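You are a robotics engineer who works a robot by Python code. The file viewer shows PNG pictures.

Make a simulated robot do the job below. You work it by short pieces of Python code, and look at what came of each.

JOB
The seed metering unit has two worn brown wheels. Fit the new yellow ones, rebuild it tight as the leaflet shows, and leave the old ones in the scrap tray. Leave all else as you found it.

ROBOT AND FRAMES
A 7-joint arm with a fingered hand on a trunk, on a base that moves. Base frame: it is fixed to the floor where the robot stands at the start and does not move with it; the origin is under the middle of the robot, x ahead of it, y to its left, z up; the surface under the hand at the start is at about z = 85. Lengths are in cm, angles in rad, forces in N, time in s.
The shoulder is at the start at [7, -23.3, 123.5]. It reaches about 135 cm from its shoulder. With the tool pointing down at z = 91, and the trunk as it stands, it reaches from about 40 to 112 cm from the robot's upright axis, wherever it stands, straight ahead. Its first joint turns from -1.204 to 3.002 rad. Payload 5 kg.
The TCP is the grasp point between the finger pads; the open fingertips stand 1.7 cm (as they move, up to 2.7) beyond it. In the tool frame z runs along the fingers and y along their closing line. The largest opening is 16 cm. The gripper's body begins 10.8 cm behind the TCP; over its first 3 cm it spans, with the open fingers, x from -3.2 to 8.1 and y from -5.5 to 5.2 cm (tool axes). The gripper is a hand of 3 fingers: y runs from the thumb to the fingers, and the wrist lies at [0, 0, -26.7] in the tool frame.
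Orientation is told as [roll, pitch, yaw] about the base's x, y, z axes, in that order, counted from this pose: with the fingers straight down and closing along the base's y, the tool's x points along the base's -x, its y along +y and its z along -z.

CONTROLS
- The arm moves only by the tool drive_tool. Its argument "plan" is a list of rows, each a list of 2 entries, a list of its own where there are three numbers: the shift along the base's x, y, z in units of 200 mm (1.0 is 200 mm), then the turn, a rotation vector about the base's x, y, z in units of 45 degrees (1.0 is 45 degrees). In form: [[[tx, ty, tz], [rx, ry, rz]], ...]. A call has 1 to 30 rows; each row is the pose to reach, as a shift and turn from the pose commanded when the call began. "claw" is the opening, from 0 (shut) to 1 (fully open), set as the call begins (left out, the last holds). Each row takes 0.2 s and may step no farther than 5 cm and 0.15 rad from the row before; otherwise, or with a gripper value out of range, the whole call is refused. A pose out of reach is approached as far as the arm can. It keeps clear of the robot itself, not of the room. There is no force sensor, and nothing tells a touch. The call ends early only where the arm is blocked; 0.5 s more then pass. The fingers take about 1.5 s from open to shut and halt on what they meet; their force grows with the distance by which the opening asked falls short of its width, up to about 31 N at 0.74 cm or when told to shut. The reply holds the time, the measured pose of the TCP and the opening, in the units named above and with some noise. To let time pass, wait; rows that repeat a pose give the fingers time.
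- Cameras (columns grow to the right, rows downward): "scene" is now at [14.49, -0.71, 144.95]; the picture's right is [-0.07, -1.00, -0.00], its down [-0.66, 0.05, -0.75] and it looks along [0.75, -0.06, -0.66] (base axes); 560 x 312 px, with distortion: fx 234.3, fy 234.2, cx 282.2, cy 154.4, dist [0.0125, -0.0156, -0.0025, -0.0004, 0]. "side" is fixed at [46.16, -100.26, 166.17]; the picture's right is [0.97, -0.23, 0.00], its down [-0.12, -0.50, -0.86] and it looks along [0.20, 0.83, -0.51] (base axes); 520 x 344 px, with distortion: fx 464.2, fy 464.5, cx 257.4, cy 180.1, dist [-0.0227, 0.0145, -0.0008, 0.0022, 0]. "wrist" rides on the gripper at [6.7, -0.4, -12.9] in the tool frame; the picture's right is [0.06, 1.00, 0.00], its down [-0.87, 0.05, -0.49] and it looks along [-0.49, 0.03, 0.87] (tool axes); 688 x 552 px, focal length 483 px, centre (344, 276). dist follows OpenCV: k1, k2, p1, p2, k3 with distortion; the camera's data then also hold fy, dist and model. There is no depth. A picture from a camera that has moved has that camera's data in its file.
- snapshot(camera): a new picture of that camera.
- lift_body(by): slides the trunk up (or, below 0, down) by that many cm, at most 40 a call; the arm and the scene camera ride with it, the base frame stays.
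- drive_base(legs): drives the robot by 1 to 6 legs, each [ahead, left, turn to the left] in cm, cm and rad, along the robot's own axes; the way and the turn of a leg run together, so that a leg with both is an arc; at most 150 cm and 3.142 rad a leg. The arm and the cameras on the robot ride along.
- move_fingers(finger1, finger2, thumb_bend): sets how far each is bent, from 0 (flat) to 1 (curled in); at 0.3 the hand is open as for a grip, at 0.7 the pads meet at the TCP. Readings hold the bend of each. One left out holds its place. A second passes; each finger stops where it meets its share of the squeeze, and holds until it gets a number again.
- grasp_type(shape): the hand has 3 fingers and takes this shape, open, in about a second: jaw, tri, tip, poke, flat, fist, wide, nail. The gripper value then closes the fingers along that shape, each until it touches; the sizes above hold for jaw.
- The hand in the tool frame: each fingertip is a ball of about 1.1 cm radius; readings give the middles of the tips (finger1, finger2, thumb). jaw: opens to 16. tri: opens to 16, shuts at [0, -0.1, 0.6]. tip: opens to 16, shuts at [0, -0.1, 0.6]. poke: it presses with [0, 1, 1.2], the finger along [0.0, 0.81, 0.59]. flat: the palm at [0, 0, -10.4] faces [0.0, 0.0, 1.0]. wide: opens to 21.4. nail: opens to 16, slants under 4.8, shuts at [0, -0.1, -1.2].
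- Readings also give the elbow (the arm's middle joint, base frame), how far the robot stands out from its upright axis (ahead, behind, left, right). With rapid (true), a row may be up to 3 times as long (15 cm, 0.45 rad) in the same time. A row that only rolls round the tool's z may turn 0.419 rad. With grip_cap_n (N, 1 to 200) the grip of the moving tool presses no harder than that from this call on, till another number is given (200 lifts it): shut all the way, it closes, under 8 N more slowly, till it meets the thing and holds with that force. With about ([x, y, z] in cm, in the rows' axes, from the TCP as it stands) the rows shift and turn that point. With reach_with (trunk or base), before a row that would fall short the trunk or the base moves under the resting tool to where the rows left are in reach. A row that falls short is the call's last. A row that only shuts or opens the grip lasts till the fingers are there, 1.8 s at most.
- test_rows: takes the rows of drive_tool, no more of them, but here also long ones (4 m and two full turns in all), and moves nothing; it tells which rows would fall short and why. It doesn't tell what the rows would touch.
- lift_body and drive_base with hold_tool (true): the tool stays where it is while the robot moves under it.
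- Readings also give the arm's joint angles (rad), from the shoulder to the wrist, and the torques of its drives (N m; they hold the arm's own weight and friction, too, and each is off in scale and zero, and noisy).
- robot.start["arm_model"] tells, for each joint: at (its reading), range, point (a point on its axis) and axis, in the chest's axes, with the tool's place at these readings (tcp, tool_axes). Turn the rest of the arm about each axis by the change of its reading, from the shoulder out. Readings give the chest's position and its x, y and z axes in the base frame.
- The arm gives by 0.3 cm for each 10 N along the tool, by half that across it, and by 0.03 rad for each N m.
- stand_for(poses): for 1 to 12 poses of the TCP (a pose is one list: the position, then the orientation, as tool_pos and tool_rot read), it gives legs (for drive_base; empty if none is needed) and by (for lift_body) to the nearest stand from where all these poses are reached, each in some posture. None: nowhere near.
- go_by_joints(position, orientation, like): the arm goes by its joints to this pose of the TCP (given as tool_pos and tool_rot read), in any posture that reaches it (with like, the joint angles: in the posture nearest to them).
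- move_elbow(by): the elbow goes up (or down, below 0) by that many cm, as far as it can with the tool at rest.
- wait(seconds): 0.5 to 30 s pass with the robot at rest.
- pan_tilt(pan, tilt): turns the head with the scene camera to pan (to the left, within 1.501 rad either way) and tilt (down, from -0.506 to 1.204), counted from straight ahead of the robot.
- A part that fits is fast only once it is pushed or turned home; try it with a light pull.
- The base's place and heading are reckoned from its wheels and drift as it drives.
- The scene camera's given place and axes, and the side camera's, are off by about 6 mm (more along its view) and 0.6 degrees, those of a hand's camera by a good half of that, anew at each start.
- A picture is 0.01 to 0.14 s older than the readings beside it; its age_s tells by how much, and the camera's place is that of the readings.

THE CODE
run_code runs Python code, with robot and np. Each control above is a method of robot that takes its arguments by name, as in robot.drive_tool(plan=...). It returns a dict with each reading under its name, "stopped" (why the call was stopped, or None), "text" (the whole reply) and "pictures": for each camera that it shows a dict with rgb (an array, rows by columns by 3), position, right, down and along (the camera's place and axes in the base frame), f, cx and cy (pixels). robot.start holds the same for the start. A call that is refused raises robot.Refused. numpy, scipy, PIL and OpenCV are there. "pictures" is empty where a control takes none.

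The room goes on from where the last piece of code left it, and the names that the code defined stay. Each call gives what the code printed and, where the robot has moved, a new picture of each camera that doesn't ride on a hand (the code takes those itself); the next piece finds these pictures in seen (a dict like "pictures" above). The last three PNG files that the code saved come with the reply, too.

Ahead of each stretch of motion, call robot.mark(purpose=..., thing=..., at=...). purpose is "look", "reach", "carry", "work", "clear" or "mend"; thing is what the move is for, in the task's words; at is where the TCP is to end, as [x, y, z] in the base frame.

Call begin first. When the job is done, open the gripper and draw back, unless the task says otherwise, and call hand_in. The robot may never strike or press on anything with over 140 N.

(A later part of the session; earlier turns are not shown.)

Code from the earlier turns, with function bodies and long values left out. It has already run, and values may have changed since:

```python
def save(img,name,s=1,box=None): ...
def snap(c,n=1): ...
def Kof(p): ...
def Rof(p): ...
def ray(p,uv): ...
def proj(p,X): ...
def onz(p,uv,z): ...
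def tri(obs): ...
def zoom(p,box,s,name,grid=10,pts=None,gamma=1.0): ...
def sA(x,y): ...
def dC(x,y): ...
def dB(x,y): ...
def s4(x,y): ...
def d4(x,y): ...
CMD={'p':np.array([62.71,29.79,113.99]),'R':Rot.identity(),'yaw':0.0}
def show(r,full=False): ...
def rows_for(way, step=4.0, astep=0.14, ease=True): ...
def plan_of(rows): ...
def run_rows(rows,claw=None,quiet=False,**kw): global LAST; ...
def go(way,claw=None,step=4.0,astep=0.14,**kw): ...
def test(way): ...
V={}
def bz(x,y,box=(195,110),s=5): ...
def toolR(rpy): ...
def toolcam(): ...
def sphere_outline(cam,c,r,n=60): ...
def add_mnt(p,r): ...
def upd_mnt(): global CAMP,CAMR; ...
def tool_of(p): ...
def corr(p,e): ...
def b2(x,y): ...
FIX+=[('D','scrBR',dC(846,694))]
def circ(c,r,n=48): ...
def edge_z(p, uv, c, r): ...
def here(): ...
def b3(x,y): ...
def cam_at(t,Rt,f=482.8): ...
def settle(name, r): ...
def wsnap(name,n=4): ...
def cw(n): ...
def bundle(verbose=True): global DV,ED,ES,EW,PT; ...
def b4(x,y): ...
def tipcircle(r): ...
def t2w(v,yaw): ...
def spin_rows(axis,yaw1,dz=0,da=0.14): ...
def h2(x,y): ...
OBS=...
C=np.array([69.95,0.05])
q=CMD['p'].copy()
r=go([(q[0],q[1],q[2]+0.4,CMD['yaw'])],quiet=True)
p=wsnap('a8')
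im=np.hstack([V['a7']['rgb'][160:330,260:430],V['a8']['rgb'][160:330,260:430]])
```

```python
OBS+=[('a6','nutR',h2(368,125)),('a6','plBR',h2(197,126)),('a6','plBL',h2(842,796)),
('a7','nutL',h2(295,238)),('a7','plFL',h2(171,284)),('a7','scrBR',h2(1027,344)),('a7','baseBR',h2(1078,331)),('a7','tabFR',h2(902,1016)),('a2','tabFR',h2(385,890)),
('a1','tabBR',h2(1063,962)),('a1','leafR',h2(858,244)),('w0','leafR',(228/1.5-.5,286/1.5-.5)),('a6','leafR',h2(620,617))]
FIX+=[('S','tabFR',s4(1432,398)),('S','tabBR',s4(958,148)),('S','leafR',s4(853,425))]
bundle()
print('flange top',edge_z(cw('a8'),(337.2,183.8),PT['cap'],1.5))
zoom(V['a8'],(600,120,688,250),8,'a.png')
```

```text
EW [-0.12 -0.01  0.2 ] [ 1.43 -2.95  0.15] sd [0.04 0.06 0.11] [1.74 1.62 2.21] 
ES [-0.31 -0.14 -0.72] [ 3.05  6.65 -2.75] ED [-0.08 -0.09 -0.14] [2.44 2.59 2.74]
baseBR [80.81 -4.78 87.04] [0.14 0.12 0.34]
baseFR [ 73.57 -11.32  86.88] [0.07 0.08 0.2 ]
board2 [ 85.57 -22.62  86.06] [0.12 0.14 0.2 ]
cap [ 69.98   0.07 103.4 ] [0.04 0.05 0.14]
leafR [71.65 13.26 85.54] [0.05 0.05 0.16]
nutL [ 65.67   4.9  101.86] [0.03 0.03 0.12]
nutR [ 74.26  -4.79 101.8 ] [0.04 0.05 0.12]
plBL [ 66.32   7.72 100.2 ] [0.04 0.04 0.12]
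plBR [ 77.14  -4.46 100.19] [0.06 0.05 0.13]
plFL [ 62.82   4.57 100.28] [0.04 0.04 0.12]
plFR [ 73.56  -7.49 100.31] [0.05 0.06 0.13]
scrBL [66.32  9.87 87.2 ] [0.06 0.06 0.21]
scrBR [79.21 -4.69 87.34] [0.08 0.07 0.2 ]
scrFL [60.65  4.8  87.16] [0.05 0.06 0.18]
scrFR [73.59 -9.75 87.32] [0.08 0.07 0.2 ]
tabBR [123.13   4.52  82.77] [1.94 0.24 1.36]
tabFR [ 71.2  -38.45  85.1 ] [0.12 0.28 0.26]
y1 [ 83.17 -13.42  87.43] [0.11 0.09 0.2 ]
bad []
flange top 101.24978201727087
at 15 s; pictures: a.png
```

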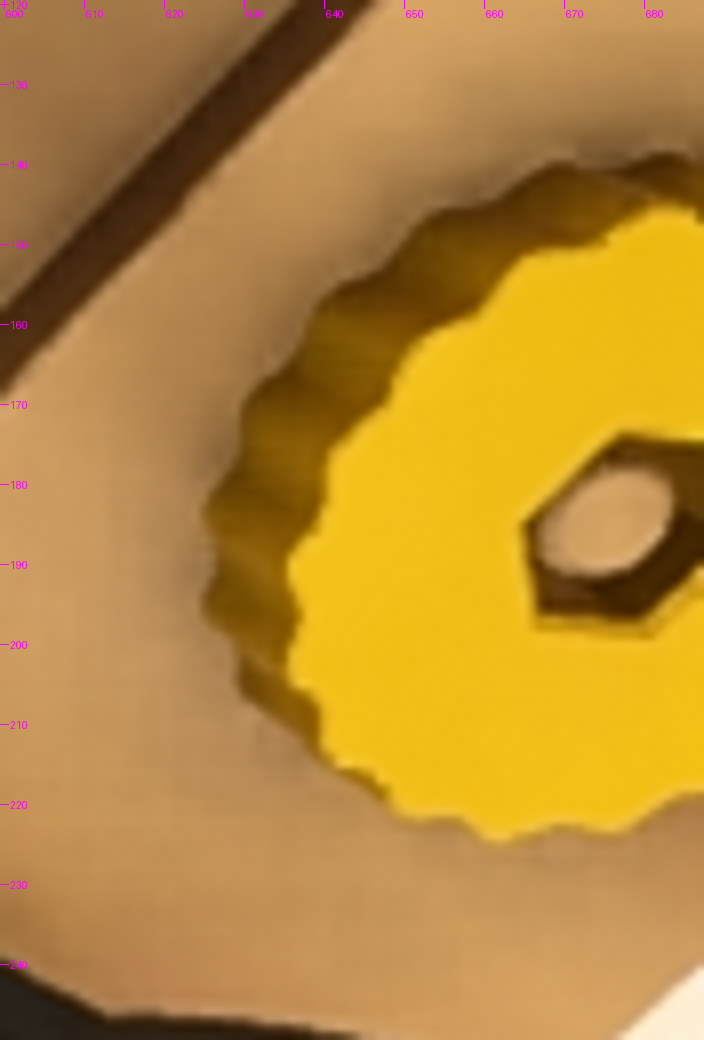

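```python
C=(PT['cap'][:2]+(PT['nutL'][:2]+PT['nutR'][:2])/2)/2
U=(PT['nutR']-PT['nutL'])[:2];U/=np.linalg.norm(U);Vv=np.array([-U[1],U[0]]);YU=np.arctan2(U[1],U[0])
print(C,U,YU)
def ab(a,b): return C+a*U+b*Vv
ZT=85.4
def path_rows(pts,yaw1=None,yr=(0.12,0.88),vmax=4.0,v0=1.0,v1=0.7,acc=1.2,rnd=2.5,da=0.3):
    # rounded polyline from the commanded place through pts; slow at both ends; yaw turns over the share yr of the way
    P=[CMD['p'].copy()]+[np.array(q,float) for q in pts];D=[P[0]]
    for i in range(1,len(P)-1):
        a,b=P[i-1]-P[i],P[i+1]-P[i];la,lb=np.linalg.norm(a),np.linalg.norm(b)
        ra,rb=min(rnd,la*.5),min(rnd,lb*.5);A_,B_=P[i]+a/la*ra,P[i]+b/lb*rb
        D+=[(1-t)**2*A_+2*t*(1-t)*P[i]+t*t*B_ for t in np.linspace(0,1,9)]
    D=np.array(D+[P[-1]]);s=np.r_[0,np.cumsum(np.linalg.norm(np.diff(D,axis=0),axis=1))];L=s[-1]
    y0=CMD['yaw'];yaw1=y0 if yaw1 is None else yaw1
    g=np.linspace(0,L,600);u=np.clip((g/L-yr[0])/(yr[1]-yr[0]),0,1);Y=y0+(yaw1-y0)*u
    v=np.minimum(vmax,np.minimum(np.sqrt(v0**2+2*acc*g),np.sqrt(v1**2+2*acc*(L-g))))
    dt=np.maximum(np.diff(g)/v[1:],np.abs(np.diff(Y))/da);T=np.r_[0,np.cumsum(dt)];n=int(np.ceil(T[-1]))
    rows=[]
    for k in range(1,n+1):
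        gg=np.interp(T[-1]*k/n,T,g);rows.append((np.array([np.interp(gg,s,D[:,j]) for j in range(3)]),float(np.interp(gg,g,Y))))
    return rows
def fly(pts,yaw1=None,claw=None,kw={},**k):
    try: return run_rows(path_rows(pts,yaw1,**k),claw,**kw)
    except robot.Refused as e:
        print('refused:',e);k['da']=0.145;return run_rows(path_rows(pts,yaw1,**k),claw,**kw)
PARK={'cap':ab(10,-14),'nutR':ab(4,-14),'nutL':ab(-2,-14),'bush':ab(-8,-14),'black':ab(-15,-14),'white':ab(-22,-14),'plate':ab(-22,-3)}
YP=YU+np.pi
q=CMD['p'];t=PARK['cap']
test([(*t,87,YP)])
robot.mark(purpose='carry',thing='grey cap',at=[*t,87.0])
r=fly([(q[0],q[1],108),(*t,104),(*t,86.85)],YP,yr=(0.12,0.8),v1=0.4);show(r,True)
p=wsnap('b1');save(p['rgb'],'w.png',2)
```

```text
[69.97  0.06] [ 0.66 -0.75] -0.8449792385472606
every row is in reach
fingertips at the last pose, as now bent (base frame): [[65.8, -19.1, 86.6], [64.0, -16.6, 86.6], [68.2, -14.9, 86.8]]
refused: row 3 steps farther than a row can; nothing moved
t 19.9 pos [66.26, -16.75, 86.93] rot [0.002, 0.001, 2.295] w 2.64 stop None | cmd [ 66.14 -16.71  86.85] 2.297
   tips [[1.5, 2.02, 0.59], [-1.47, 1.63, 0.51], [-0.03, -2.69, 0.44]] q [2.025, 0.585, -2.199, 2.079, -1.082, 0.152, -0.881]
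t 19.9 pos [66.26, -16.75, 86.93] rot [0.002, 0.001, 2.295] w 2.64 stop None | cmd [ 66.14 -16.71  86.85] 2.297
   tips [[1.5, 2.02, 0.59], [-1.47, 1.63, 0.51], [-0.03, -2.69, 0.44]] q [2.025, 0.585, -2.199, 2.079, -1.082, 0.152, -0.881]
   tq [47.01, -3.24, 13.89, -5.54, -0.09, -0.34, -0.92] chest [0.53, -0.4, 123.3] elbow [51.57, -51.91, 142.6]
b1 tool [ 66.2  -16.7   87.02] minus cmd [0.06 0.01 0.17] rp mrad [2.25 1.62] dyaw -0.0005
at 20 s; pictures: scene, side, w.png
```

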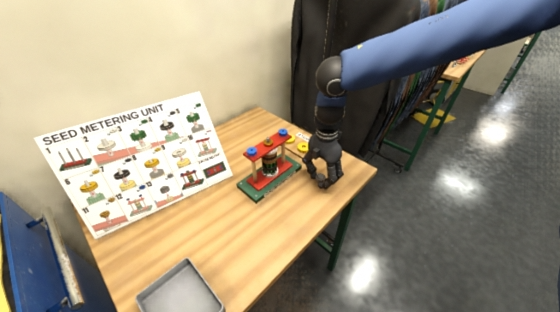

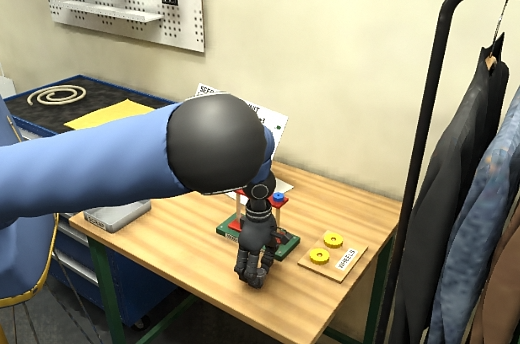

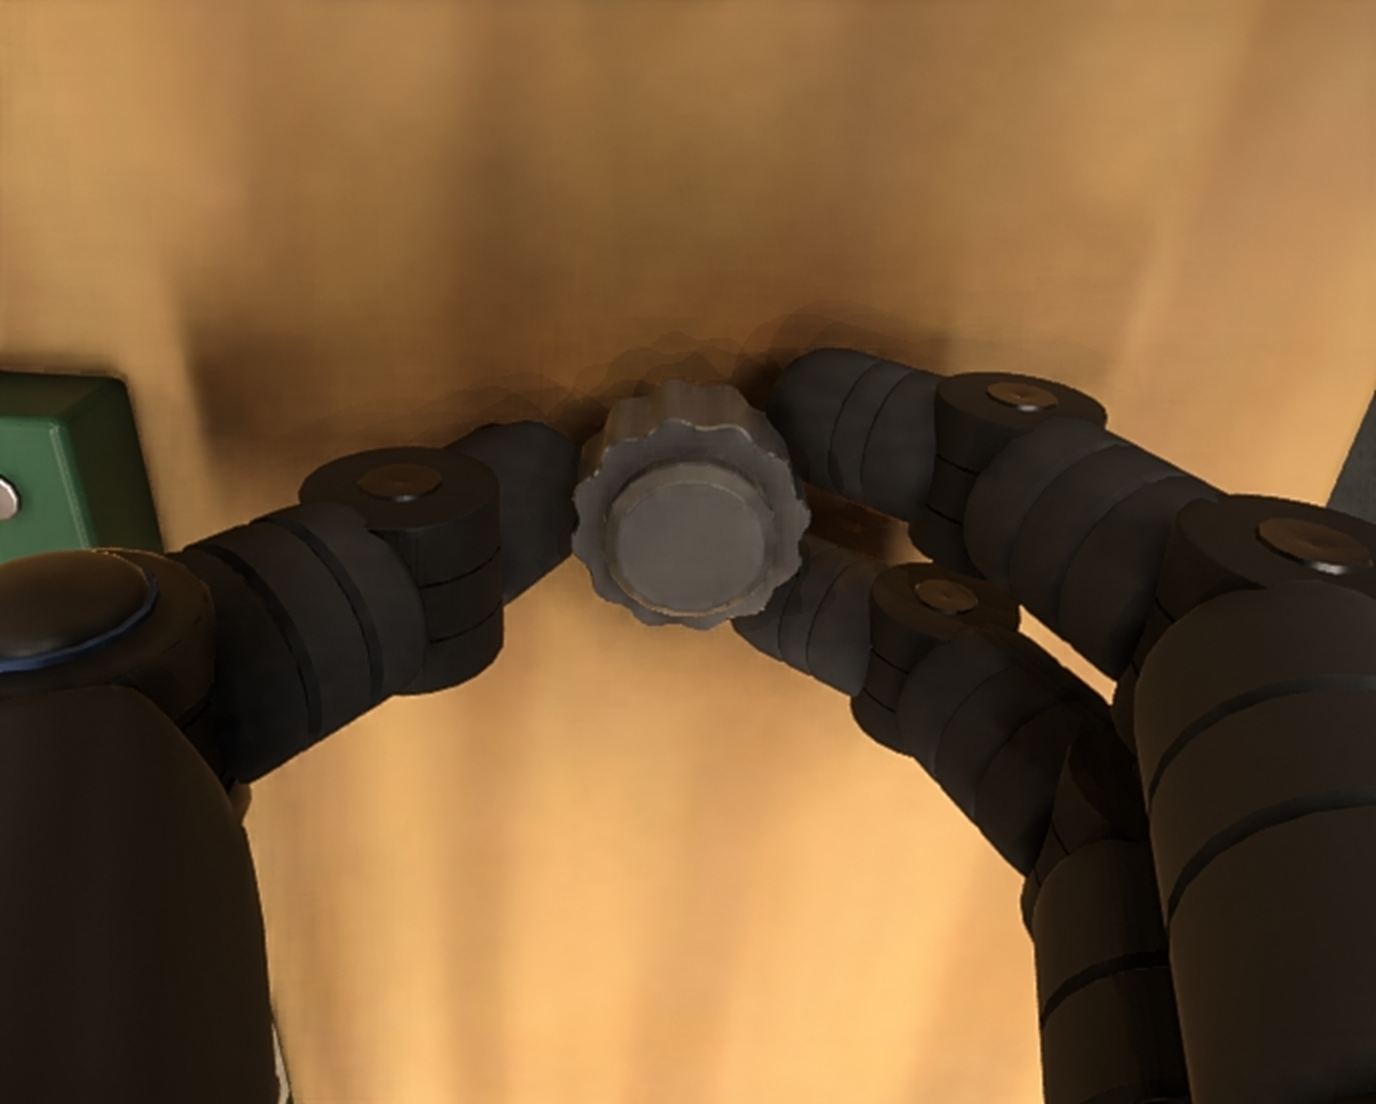

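```python
zoom(V['b1'],(0,170,120,290),8,'a.png',gamma=0.7)
OBS+=[('b1','baseFR',h2(62,421))]
bundle(False);print(PT['baseFR'])
o,v=ray(cw('b1'),h2(126,378));X=PT['baseFR'];t=((X[:2]-o[:2])@v[:2])/(v[:2]@v[:2]);print(o+t*v)
print(proj(cw('b1'),[[*X[:2],z] for z in (84.8,85,85.2,85.4,85.6)]))
```

```text
[ 73.59 -11.35  86.8 ]
[ 73.59 -11.36  84.98]
[[ 65.42 186.89]
 [ 62.29 188.96]
 [ 59.07 191.09]
 [ 55.79 193.26]
 [ 52.43 195.49]]
at 20 s; pictures: a.png
```

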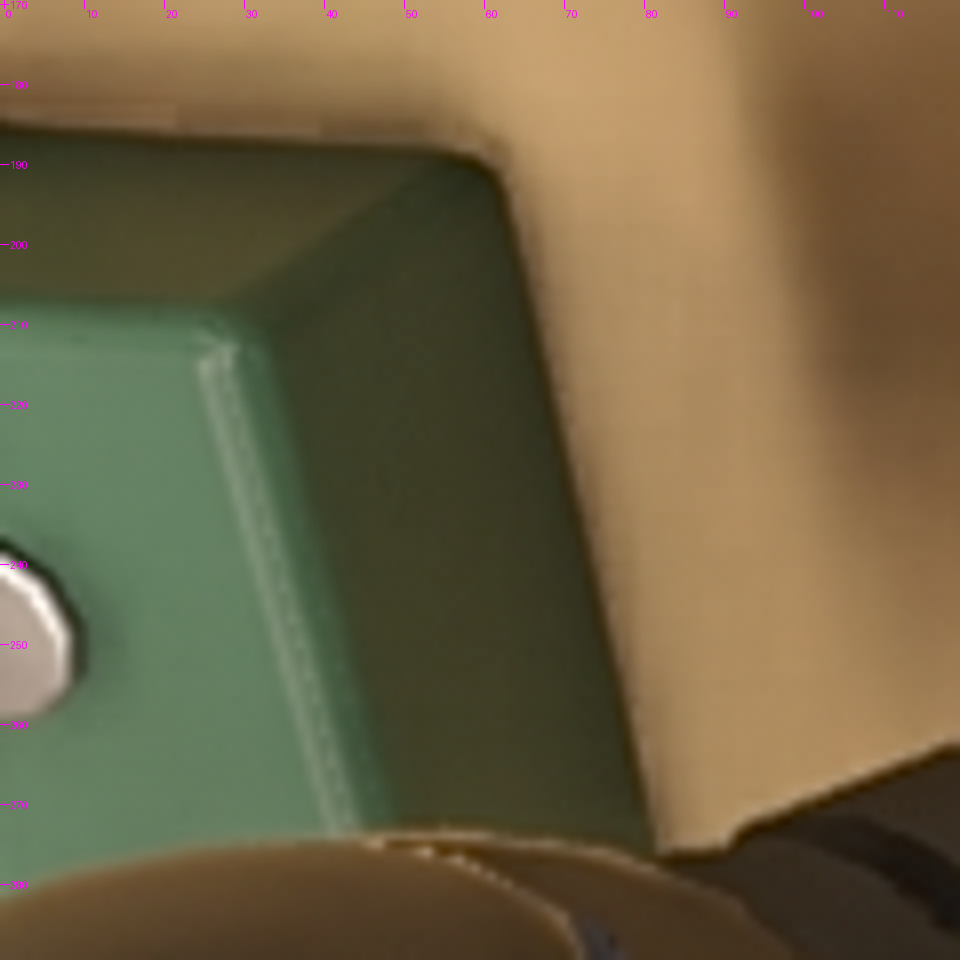

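```python
ZT=85.0
q=CMD['p'].copy()
r=go([(q[0],q[1],86.4,CMD['yaw'])],quiet=True);show(r,True);p=wsnap('b2',1)
robot.mark(purpose='clear',thing='grey cap',at=[q[0],q[1],92])
r=run_rows([(CMD['p']+[0,0,0.15],CMD['yaw'])]*2,claw=0.30,quiet=True);show(r,True)
p=wsnap('b3');zoom(p,(200,120,520,400),4,'a.png',grid=20,gamma=0.7)
```

```text
t 20.6 pos [66.14, -16.65, 86.82] rot [0.0, 0.003, 2.295] w 2.67 stop None | cmd [ 66.14 -16.71  86.4 ] 2.297
   tips [[1.49, 2.04, 0.49], [-1.47, 1.63, 0.51], [-0.03, -2.69, 0.44]] q [2.019, 0.585, -2.199, 2.077, -1.082, 0.148, -0.883]
   tq [41.78, -4.99, 11.49, -4.39, 0.22, -0.39, -0.95] chest [0.45, -0.47, 123.36] elbow [51.71, -51.89, 142.33]
b2 tool [ 66.13 -16.68  86.85] minus cmd [-0.01  0.03  0.45] rp mrad [1.41 3.03] dyaw -0.0007
t 21.5 pos [66.16, -16.64, 86.81] rot [-0.003, 0.001, 2.295] w 4.39 stop None | cmd [ 66.14 -16.71  86.55] 2.297
   tips [[1.58, 2.83, 0.5], [-1.49, 2.54, 0.5], [0.03, -3.51, 0.46]] q [2.019, 0.586, -2.197, 2.079, -1.08, 0.147, -0.883]
   tq [41.28, -3.75, 11.86, -5.55, -0.65, -0.04, -1.07] chest [0.49, -0.47, 123.34] elbow [51.55, -51.73, 142.11]
b3 tool [ 66.15 -16.67  86.84] minus cmd [0.01 0.04 0.29] rp mrad [-1.06  1.65] dyaw -0.0006
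at 21 s; pictures: scene, side, a.png
```

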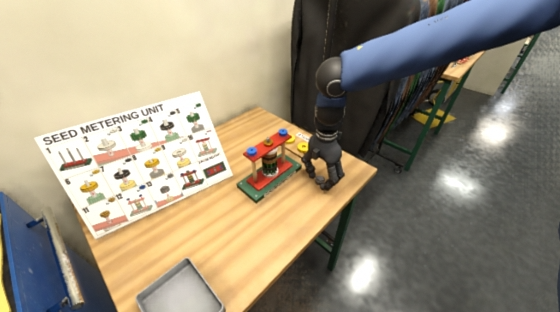

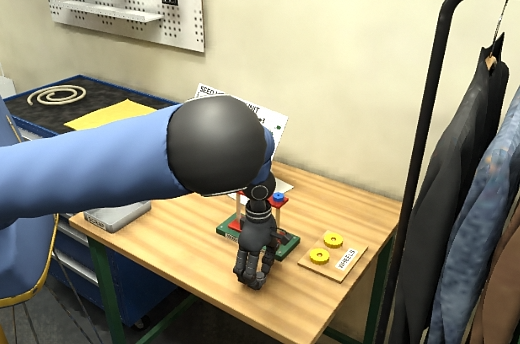

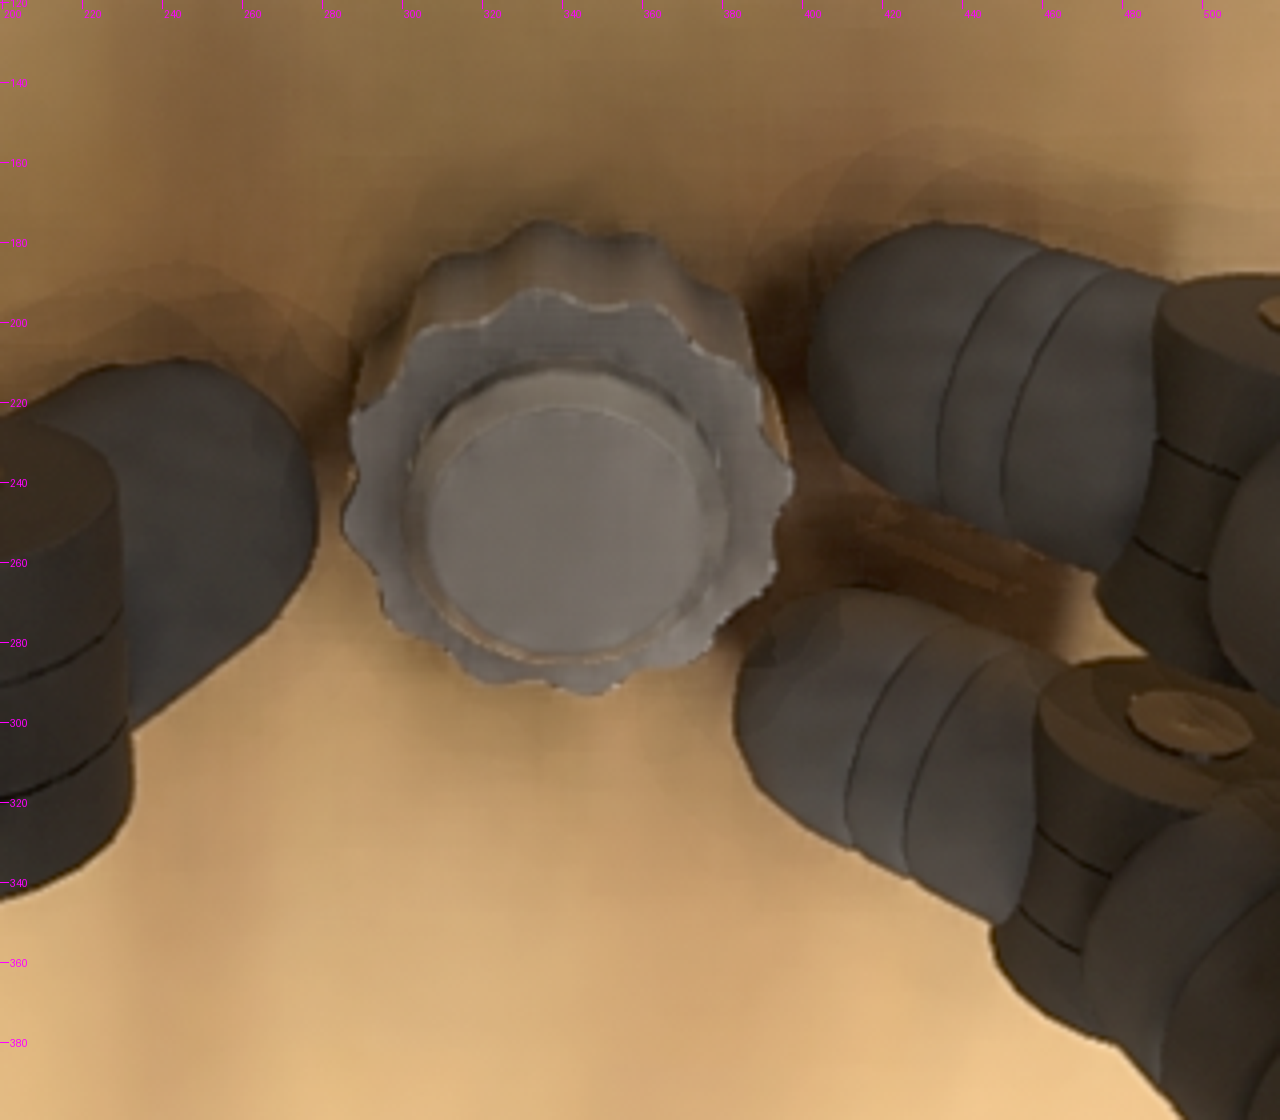

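```python
ZT=85.2
LOC={'cap':onz(cw('b3'),bz(567,533,(200,120),4),87.45)};print(LOC)
tc=corr(toolcam(),EW)
def onx(uv,x):
    o,v=ray(tc,uv);return o+v*(x-o[0])/v[0]
for n,uv,x in[('thumb barrel',h2(400,483),1.4),('edge',h2(302,497),1.4),('f1 barrel',h2(1020,396),2.7),('edge',h2(1105,415),2.7),('f2 barrel',h2(945,596),-0.3),('f1 mid',h2(1315,543),2.9),('thumb mid',h2(60,605),1.9)]: print(n,onx(uv,x))
S2=snap('scene',8)
zoom(S2,(240,120,300,170),18,'a.png',grid=5,pts=proj(corr(S2,ES),[[*C,z] for z in (101,102,103)]))
```

```text
{'cap': array([ 66.6 , -16.95,  87.45])}
thumb barrel [ 1.4  -3.63 -2.17]
edge [ 1.4  -4.62 -2.68]
f1 barrel [ 2.7   3.87 -1.42]
edge [ 2.7   4.74 -1.92]
f2 barrel [-0.3   3.55 -1.31]
f1 mid [ 2.9   5.22 -5.38]
thumb mid [ 1.9  -5.48 -5.86]
at 21 s; pictures: a.png
```

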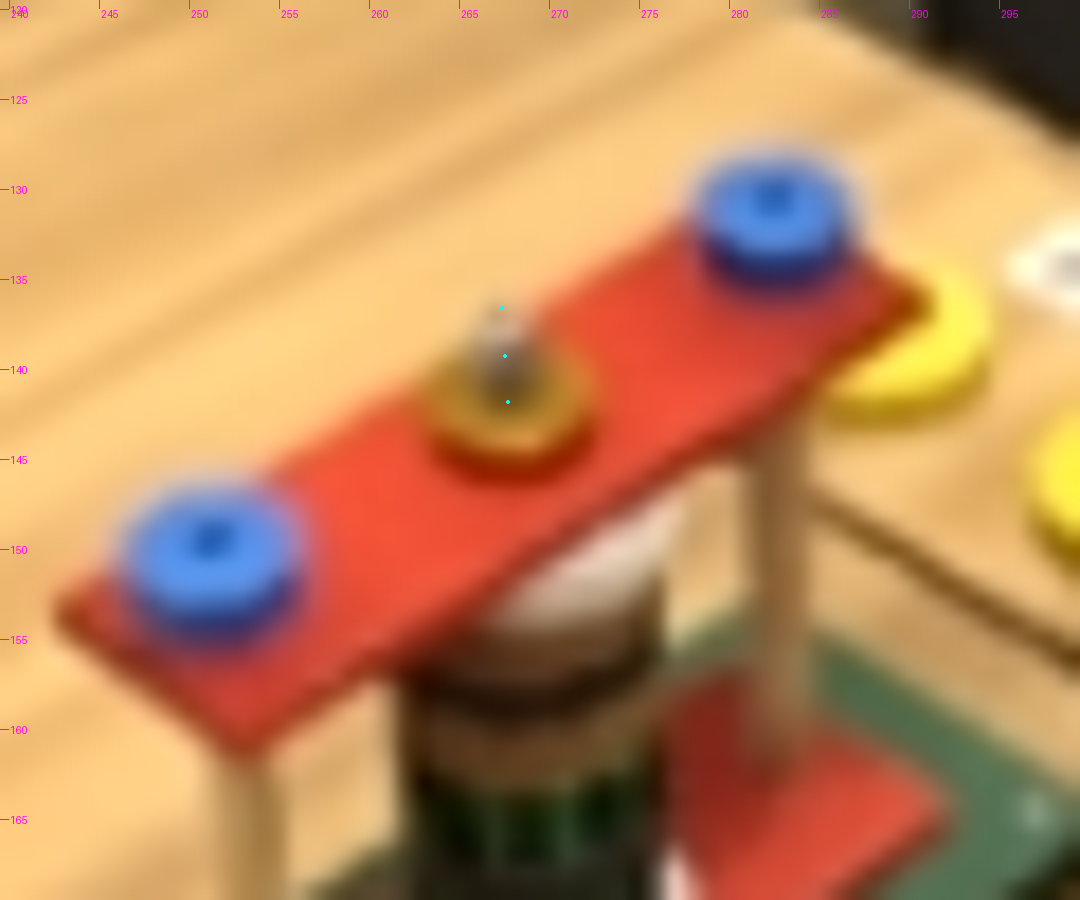

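```python
q=CMD['p'].copy();n=PT['nutR']
robot.mark(purpose='reach',thing='right blue nut',at=[n[0],n[1],101.95])
r=fly([(q[0],q[1],105),(n[0],n[1],109),(n[0],n[1],105.5)],-1.3,claw=0.29,yr=(0.08,0.97),da=0.148,rnd=5)
p=wsnap('c1');save(p['rgb'],'w.png',2)
```

```text
t 27.4 pos [74.44, -4.87, 105.49] rot [-0.001, -0.001, -1.3] w 4.55 stop None | cmd [ 74.27  -4.79 105.5 ] -1.3
   tips [[1.52, 3.36, 0.77], [-1.52, 3.41, 0.68], [0.02, -3.53, 0.53]] q [2.161, 0.379, -2.032, 1.806, -1.23, 0.471, 2.683]
c1 tool [ 74.33  -4.85 105.5 ] minus cmd [ 0.06 -0.06  0.  ] rp mrad [ 0.16 -2.48] dyaw 0.0013
at 27 s; pictures: scene, side, w.png
```

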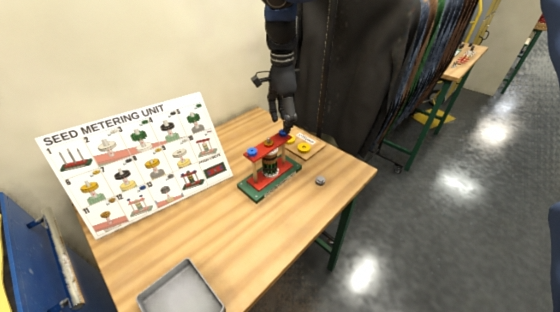

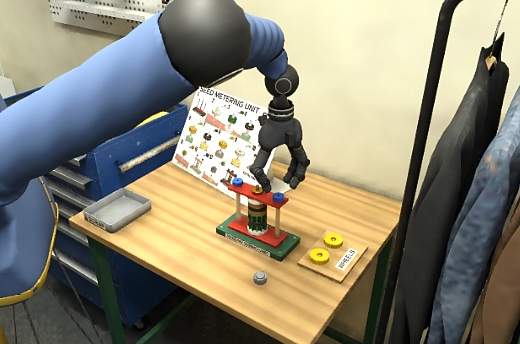

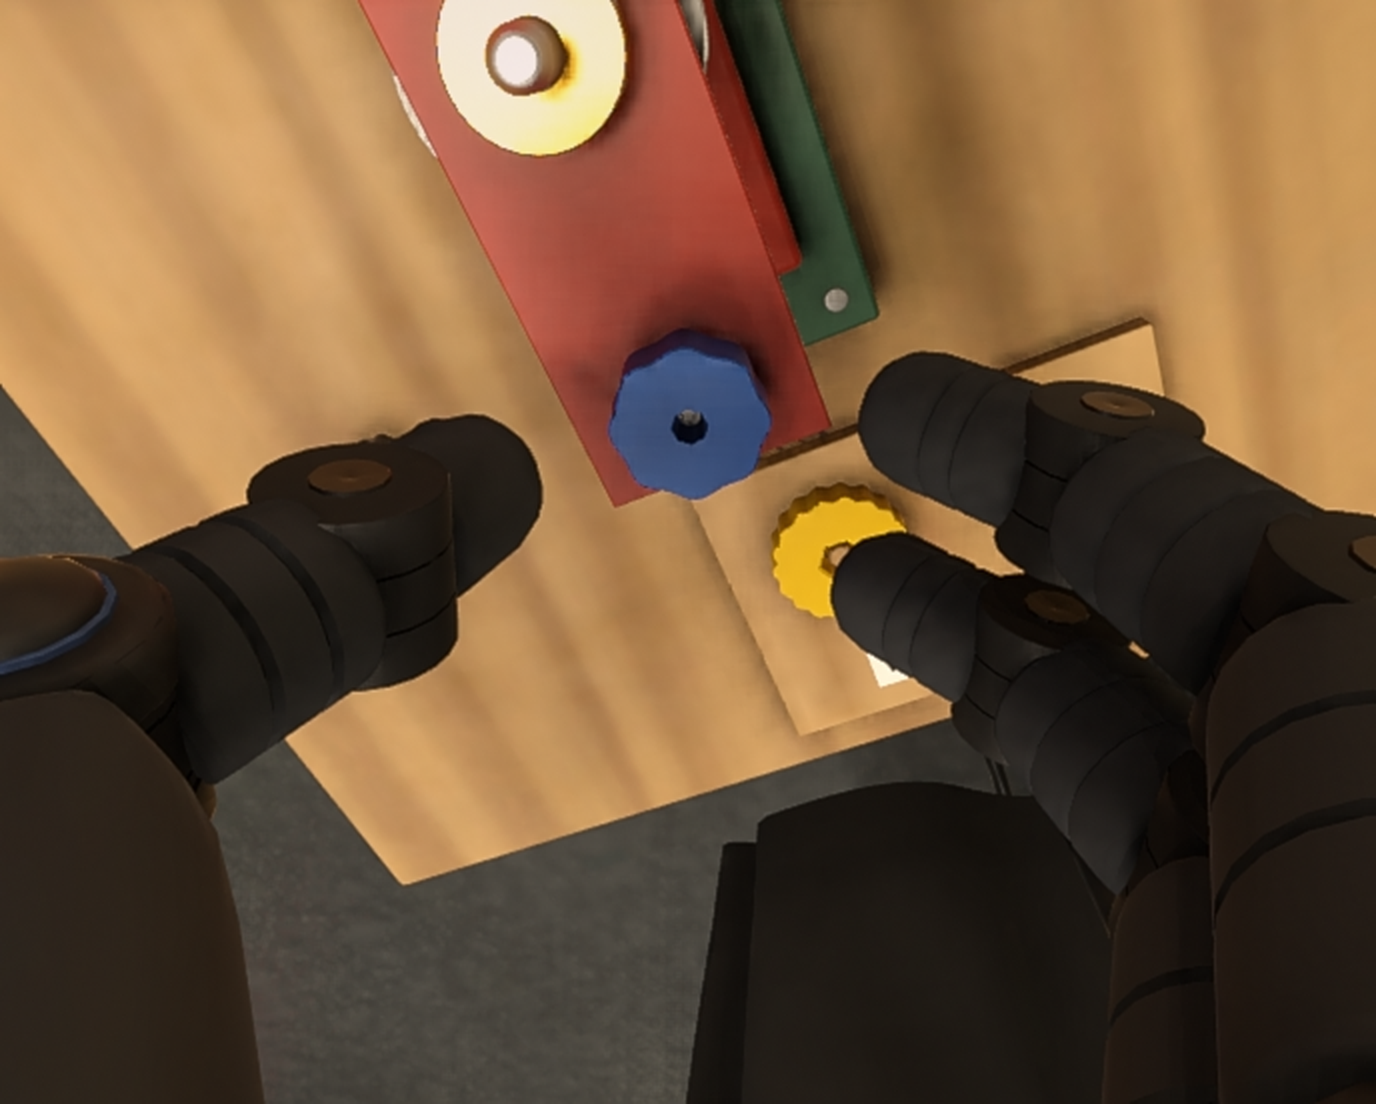

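```python
OBS+=[('c1','nutR',h2(689,427)),('c1','plFR',h2(617,506)),('c1','plBR',h2(831,428)),('c1','scrBR',h2(836,300)),('c1','tabFR',h2(403,884)),('c1','board2',h2(802,735))]
bundle(False);n=PT['nutR'];print(n,PT['nutL'])
print('stud',onz(cw('c1'),h2(516,60),102.5),'flange',onz(cw('c1'),h2(532,56),101.15))
r=fly([(n[0],n[1],101.92)],-1.45,yr=(0,0.7),da=0.148,v1=0.5,kw=dict(quiet=True))
robot.mark(purpose='work',thing='right blue nut',at=[n[0],n[1],102.3])
r=run_rows([(CMD['p'].copy(),CMD['yaw'])],claw=0.0,quiet=True);show(r,True)
c,R_=tipcircle(r);print(c,R_,CMD['p'][:2]+t2w(c,CMD['yaw']))
p=wsnap('c2');zoom(p,(200,120,520,400),4,'a.png',grid=20,gamma=0.7)
```

```text
[ 74.28  -4.81 101.8 ] [ 65.67   4.89 101.85]
stud [ 69.92   0.03 102.5 ] flange [ 69.96   0.03 101.15]
t 29.7 pos [74.48, -4.82, 101.83] rot [0.0, -0.002, -1.444] w 2.85 stop None | cmd [ 74.28  -4.81 101.92] -1.45
   tips [[1.47, 2.46, 0.65], [-1.57, 1.8, 0.73], [-0.03, -3.26, 0.43]] q [2.112, 0.382, -2.032, 1.815, -1.216, 0.422, 2.836]
   tq [50.41, -0.75, 15.02, -7.58, 0.2, 0.17, -0.9] chest [0.63, -0.25, 123.42] elbow [53.71, -41.1, 149.5]
[ 0.49 -0.34] 2.966588263276343 [73.88 -4.37]
c2 tool [ 74.38  -4.76 101.96] minus cmd [0.1  0.05 0.04] rp mrad [-1.59 -1.22] dyaw 0.0063
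at 30 s; pictures: scene, side, a.png
```

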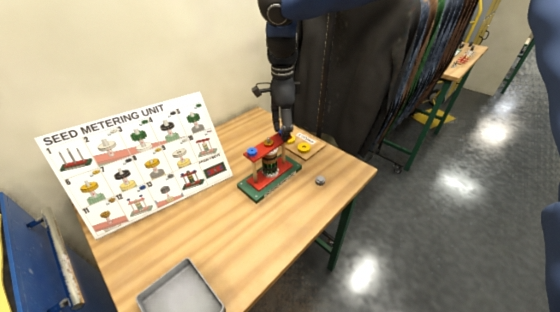

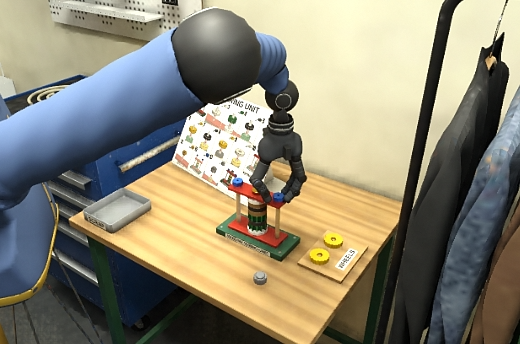

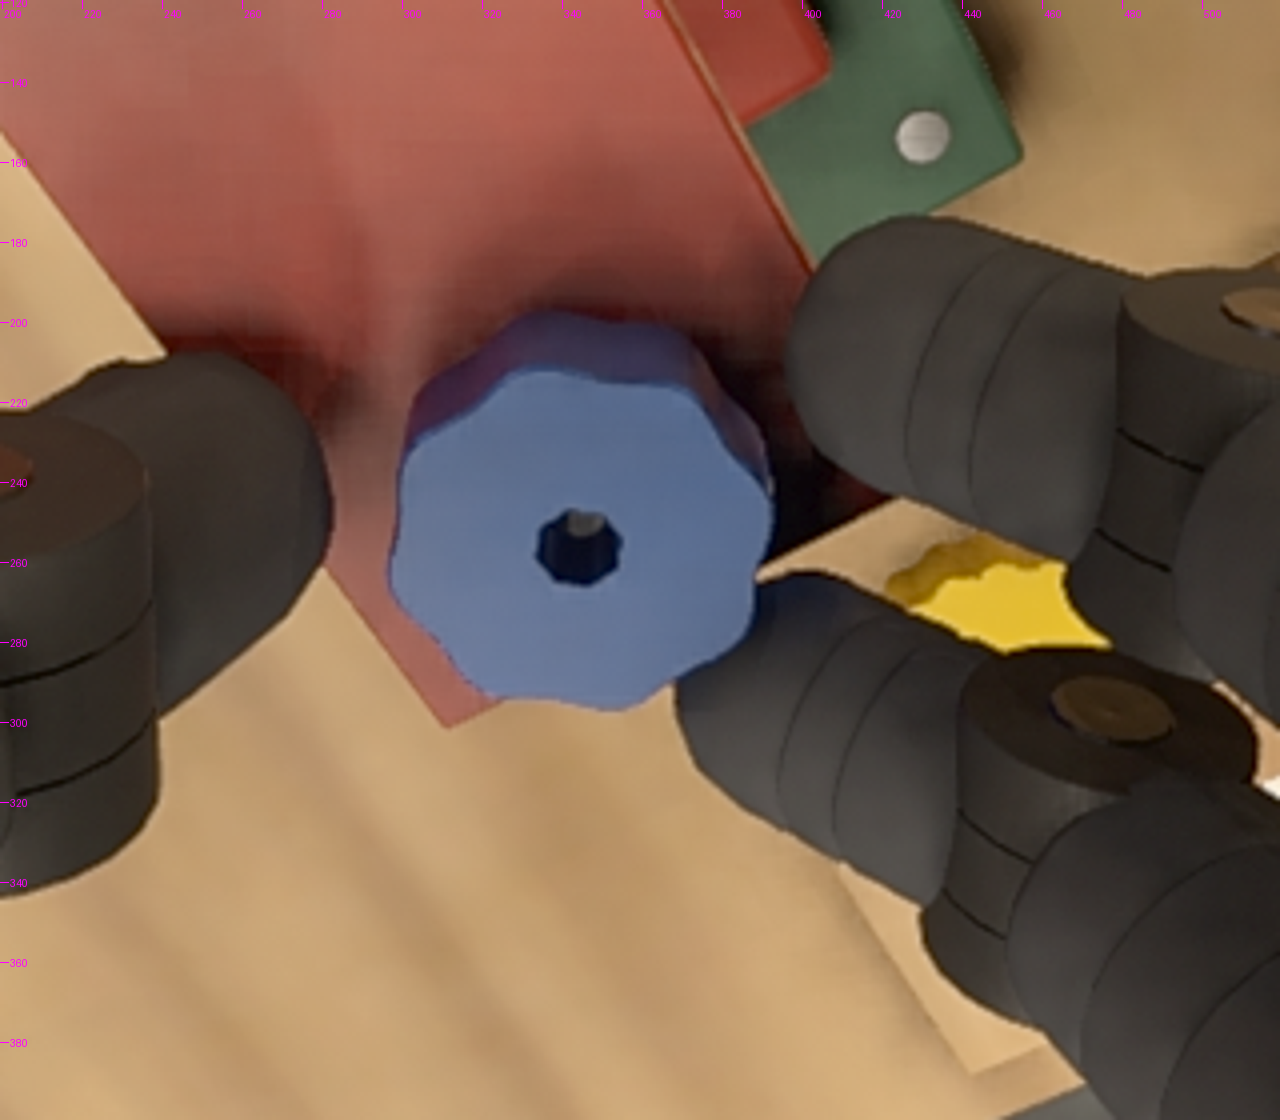

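```python
r=run_rows([(CMD['p']+[-0.05,0,0.28],CMD['yaw'])]*3,claw=0.0,quiet=True);show(r,True)
c,R_=tipcircle(r);print(c,R_,CMD['p'][:2]+t2w(c,CMD['yaw']))
p=wsnap('c3');zoom(p,(200,120,520,400),4,'a.png',grid=20,gamma=0.7)
```

```text
t 30.4 pos [74.42, -4.9, 102.0] rot [0.0, -0.001, -1.434] w 2.81 stop None | cmd [ 74.23  -4.81 102.2 ] -1.45
   tips [[1.47, 2.46, 0.65], [-1.57, 1.8, 0.73], [0.02, -2.97, 0.41]] q [2.114, 0.386, -2.03, 1.82, -1.216, 0.421, 2.831]
   tq [53.77, 1.68, 16.36, -8.4, 0.24, 0.9, -0.43] chest [0.65, -0.32, 123.29] elbow [53.29, -41.29, 149.64]
[ 0.45 -0.18] 2.8265908446919306 [74.   -4.39]
c3 tool [ 74.35  -4.85 101.98] minus cmd [ 0.13 -0.04 -0.22] rp mrad [ 0.97 -0.85] dyaw 0.0152
at 30 s; pictures: scene, side, a.png
```

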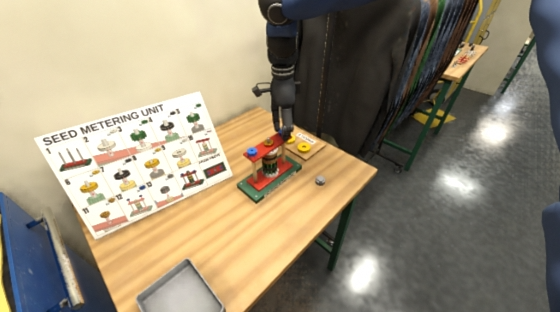

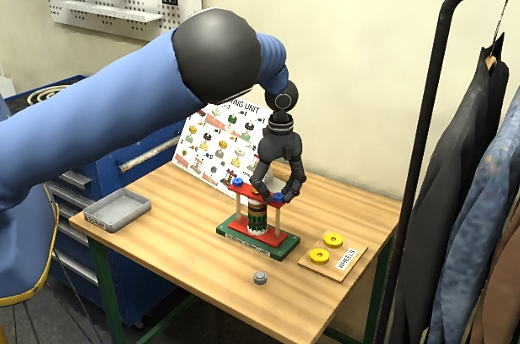

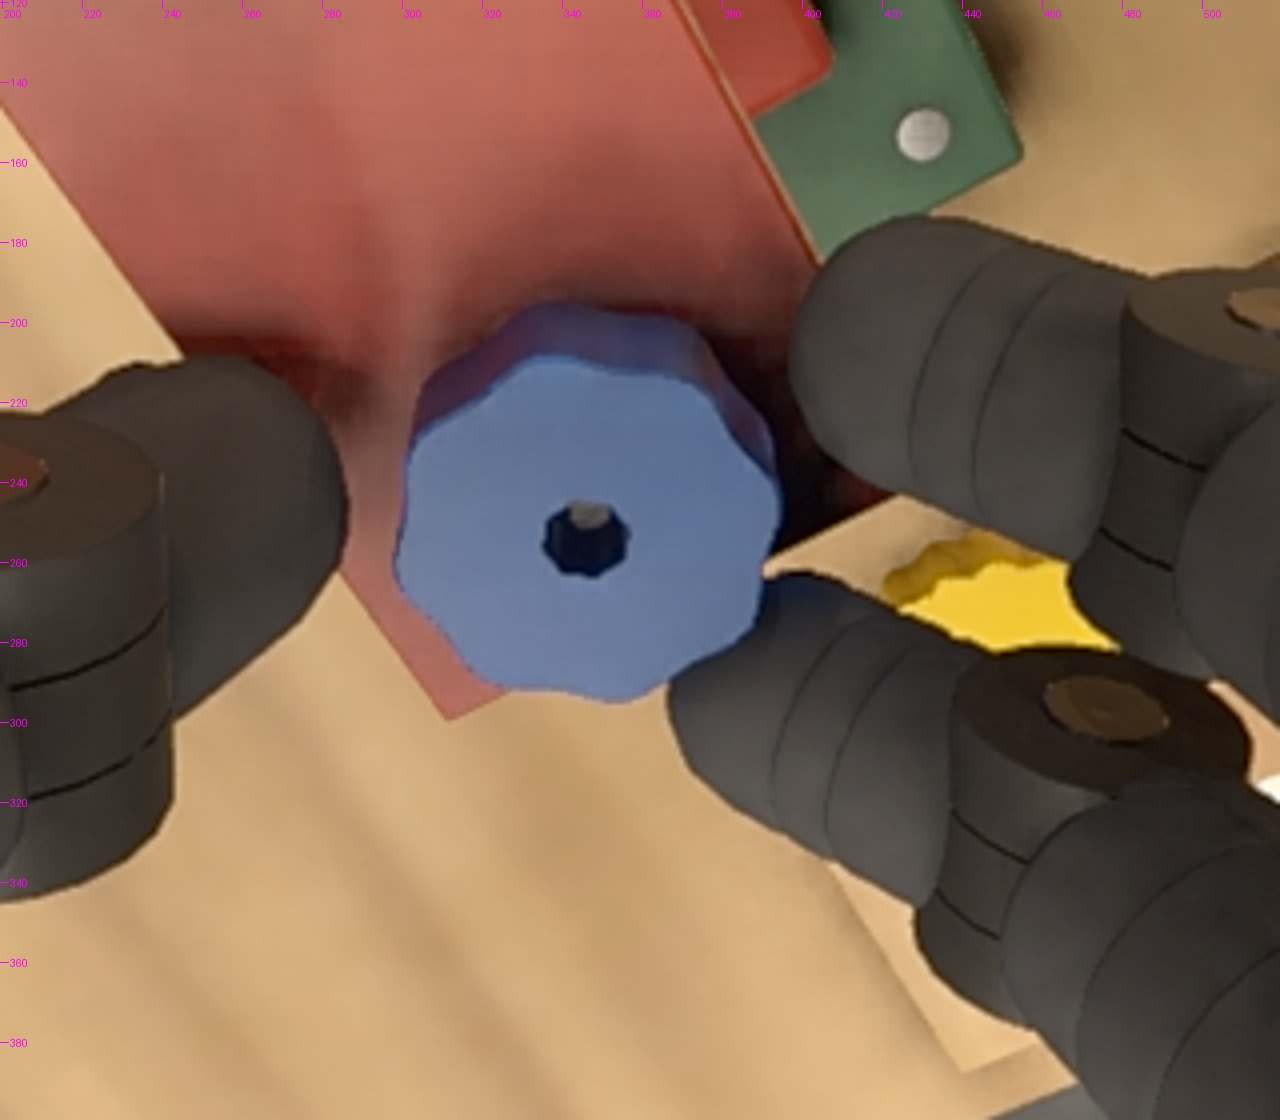

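```python
def fit_circle3(cam,uvs,z):
    X=np.array([onz(cam,uv,z) for uv in uvs])[:,:2]
    A_=np.c_[2*X,np.ones(len(X))];s=np.linalg.lstsq(A_,(X**2).sum(1),rcond=None)[0]
    return s[:2],np.sqrt(s[2]+s[:2]@s[:2])
u3=[b4(228,495),b4(518,495),b4(373,370),b4(373,620)]
print(fit_circle3(cw('a3'),u3,PT['cap'][2]))
ub=[bz(x,y,(200,120),4) for x,y in[(429,533),(704,533),(567,408),(567,656)]]
for z in(87,87.2,87.4,87.6): print(z,fit_circle3(cw('b3'),ub,z))
D2=snap('side',8);S2=snap('scene',8)
zoom(D2,(245,160,315,220),16,'a.png',grid=5,gamma=0.6)
zoom(V['c3'],(200,170,320,320),8,'b.png',grid=10,gamma=0.45)
print(LAST['text'])
```

```text
(array([69.99,  0.02]), np.float64(0.9794939401871624))
87 (array([ 66.43, -16.77]), np.float64(1.008145771481811))
87.2 (array([ 66.5 , -16.85]), np.float64(0.9921573049984347))
87.4 (array([ 66.57, -16.92]), np.float64(0.9761688385151241))
87.6 (array([ 66.64, -16.99]), np.float64(0.9601803720295145))
time: 30.4
tool_pos: [74.42, -4.9, 102.0]
tool_rot: [0.0, -0.001, -1.434]
width: 2.81
shape: jaw
bend: [0.63, 0.66, 0.61]
fingertips: [[1.47, 2.46, 0.65], [-1.57, 1.8, 0.73], [0.02, -2.97, 0.41]]
joint angles: [2.114, 0.386, -2.03, 1.82, -1.216, 0.421, 2.831]
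joint torques: [53.77, 1.68, 16.36, -8.4, 0.24, 0.9, -0.43]
elbow: [53.29, -41.29, 149.64]
joints allow a turn about the tool's z of: [0.175, -5.934]
trunk travel left (down, up): [-62.5, 31.5]
robot x, y, heading: [-0.07, -0.05, -0.0]
stands out: [81.6, 28.0, 28.0, 50.6]
chest position: [0.65, -0.32, 123.29]
chest axes: [[1.0, 0.0, -0.0056], [0.0, 1.0, 0.0029], [0.0056, -0.0029, 1.0]]
head pan, tilt: [-0.073, 0.719]
at 30 s; pictures: a.png, b.png
```

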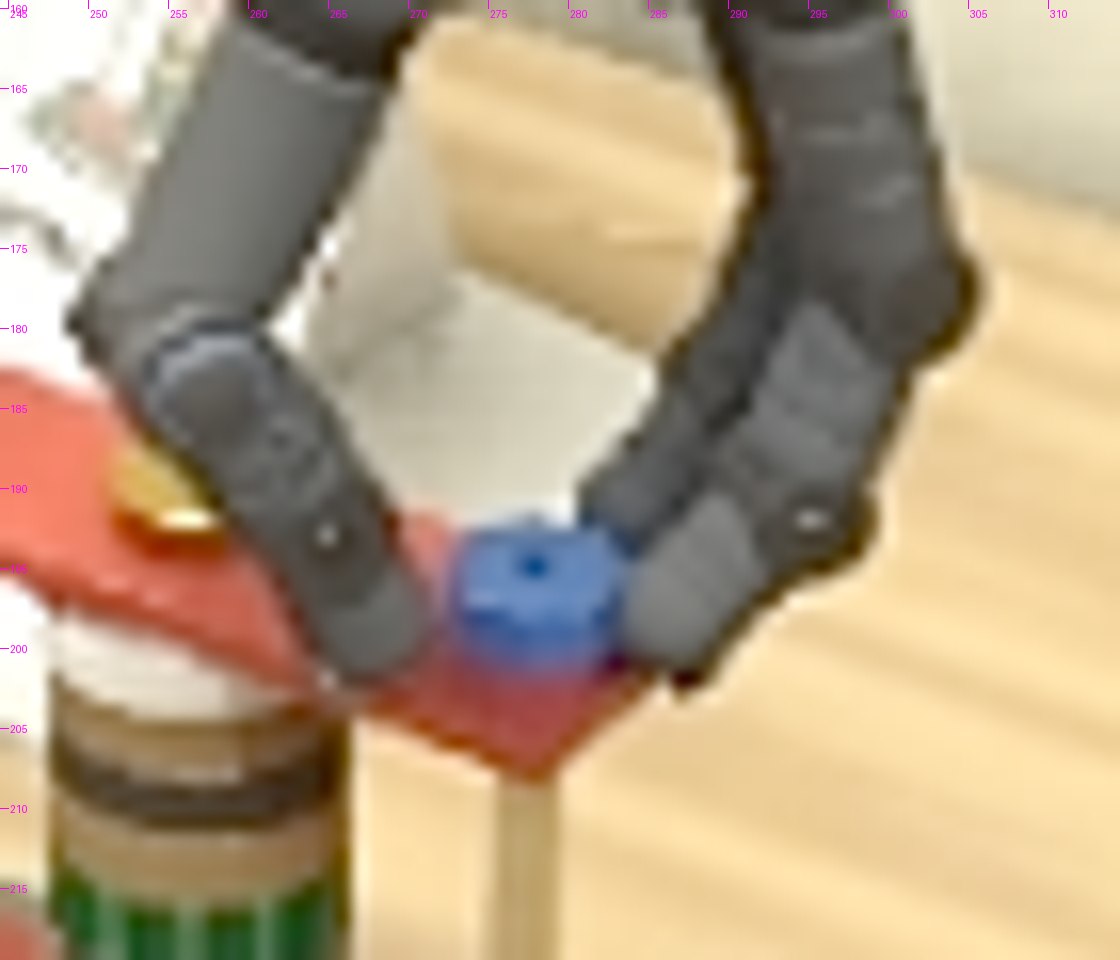

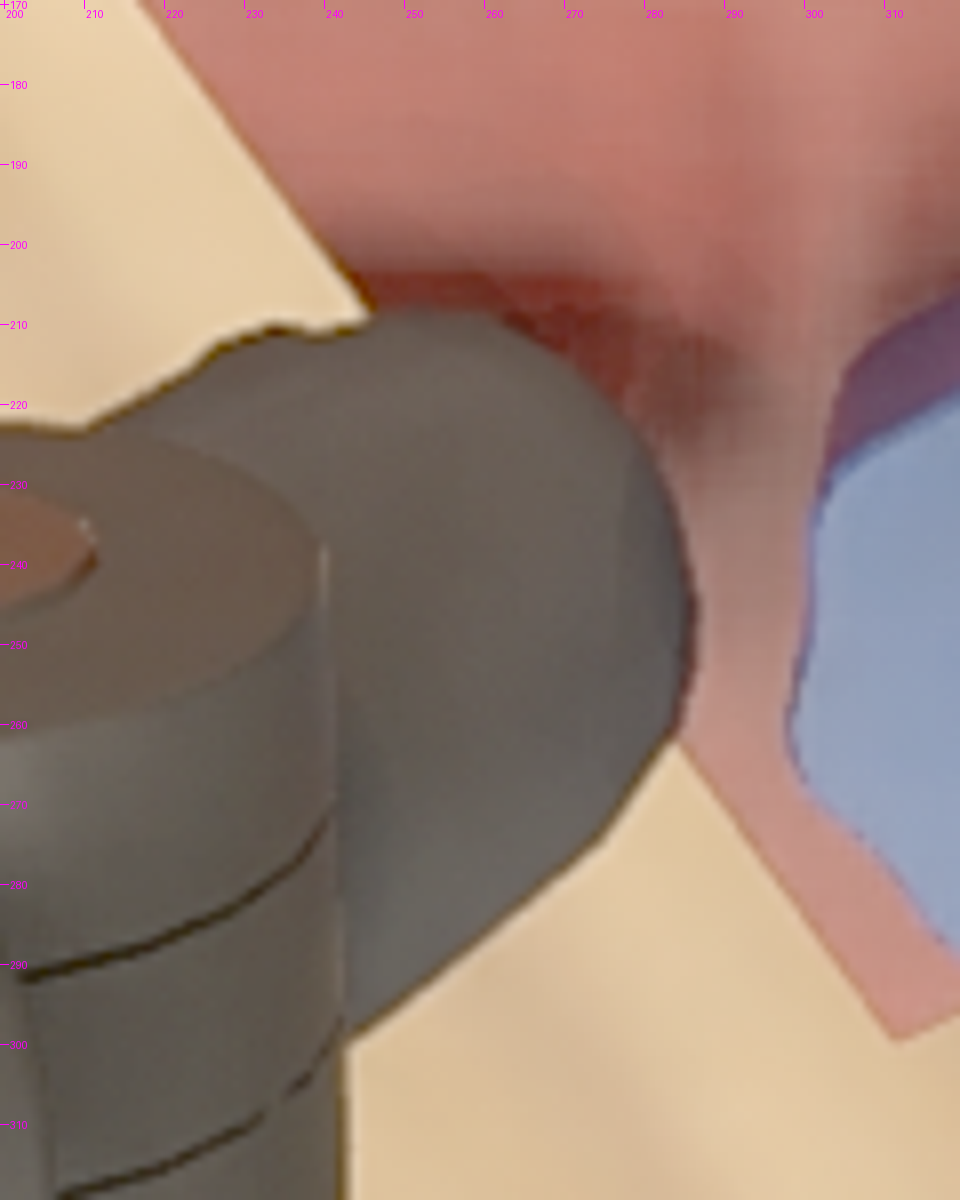

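```python
ZT=85.1;LOC['cap']=np.array([66.56,-16.91,87.36])
robot.mark(purpose='mend',thing='right blue nut',at=[n[0],n[1],102.25])
r=run_rows([(np.array([n[0]-0.08,n[1],102.22]),CMD['yaw'])]*2,claw=0.24,quiet=True);show(r,True)
r=run_rows([(CMD['p'].copy(),CMD['yaw'])],claw=0.0,quiet=True);show(r,True)
c,R_=tipcircle(r);print(c,R_,CMD['p'][:2]+t2w(c,CMD['yaw']))
p=wsnap('c4');zoom(p,(200,120,520,400),4,'a.png',grid=20,gamma=0.7)
```

```text
t 31.6 pos [74.24, -4.93, 102.29] rot [-0.003, 0.0, -1.453] w 4.0 stop None | cmd [ 74.2   -4.81 102.22] -1.45
   tips [[1.49, 2.98, 0.6], [-1.56, 2.99, 0.58], [0.04, -3.06, 0.42]] q [2.115, 0.384, -2.028, 1.817, -1.222, 0.426, 2.843]
   tq [50.44, 0.14, 14.92, -6.89, -0.15, -0.24, -0.81] chest [0.51, -0.29, 123.38] elbow [53.54, -41.3, 149.93]
t 33.1 pos [74.26, -4.94, 102.27] rot [-0.002, 0.0, -1.453] w 2.12 stop None | cmd [ 74.2   -4.81 102.22] -1.45
   tips [[1.51, 1.82, 0.61], [-1.45, 1.77, 0.56], [-0.01, -2.39, 0.38]] q [2.115, 0.386, -2.028, 1.817, -1.22, 0.426, 2.843]
   tq [49.77, 0.89, 15.8, -10.09, -0.01, -0.07, -1.05] chest [0.53, -0.29, 123.37] elbow [53.54, -41.3, 149.93]
[ 0.06 -0.04] 2.3548529517745678 [74.15 -4.76]
c4 tool [ 74.28  -4.9  102.3 ] minus cmd [ 0.08 -0.09  0.08] rp mrad [-2.03 -0.07] dyaw -0.0008
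at 33 s; pictures: scene, side, a.png
```

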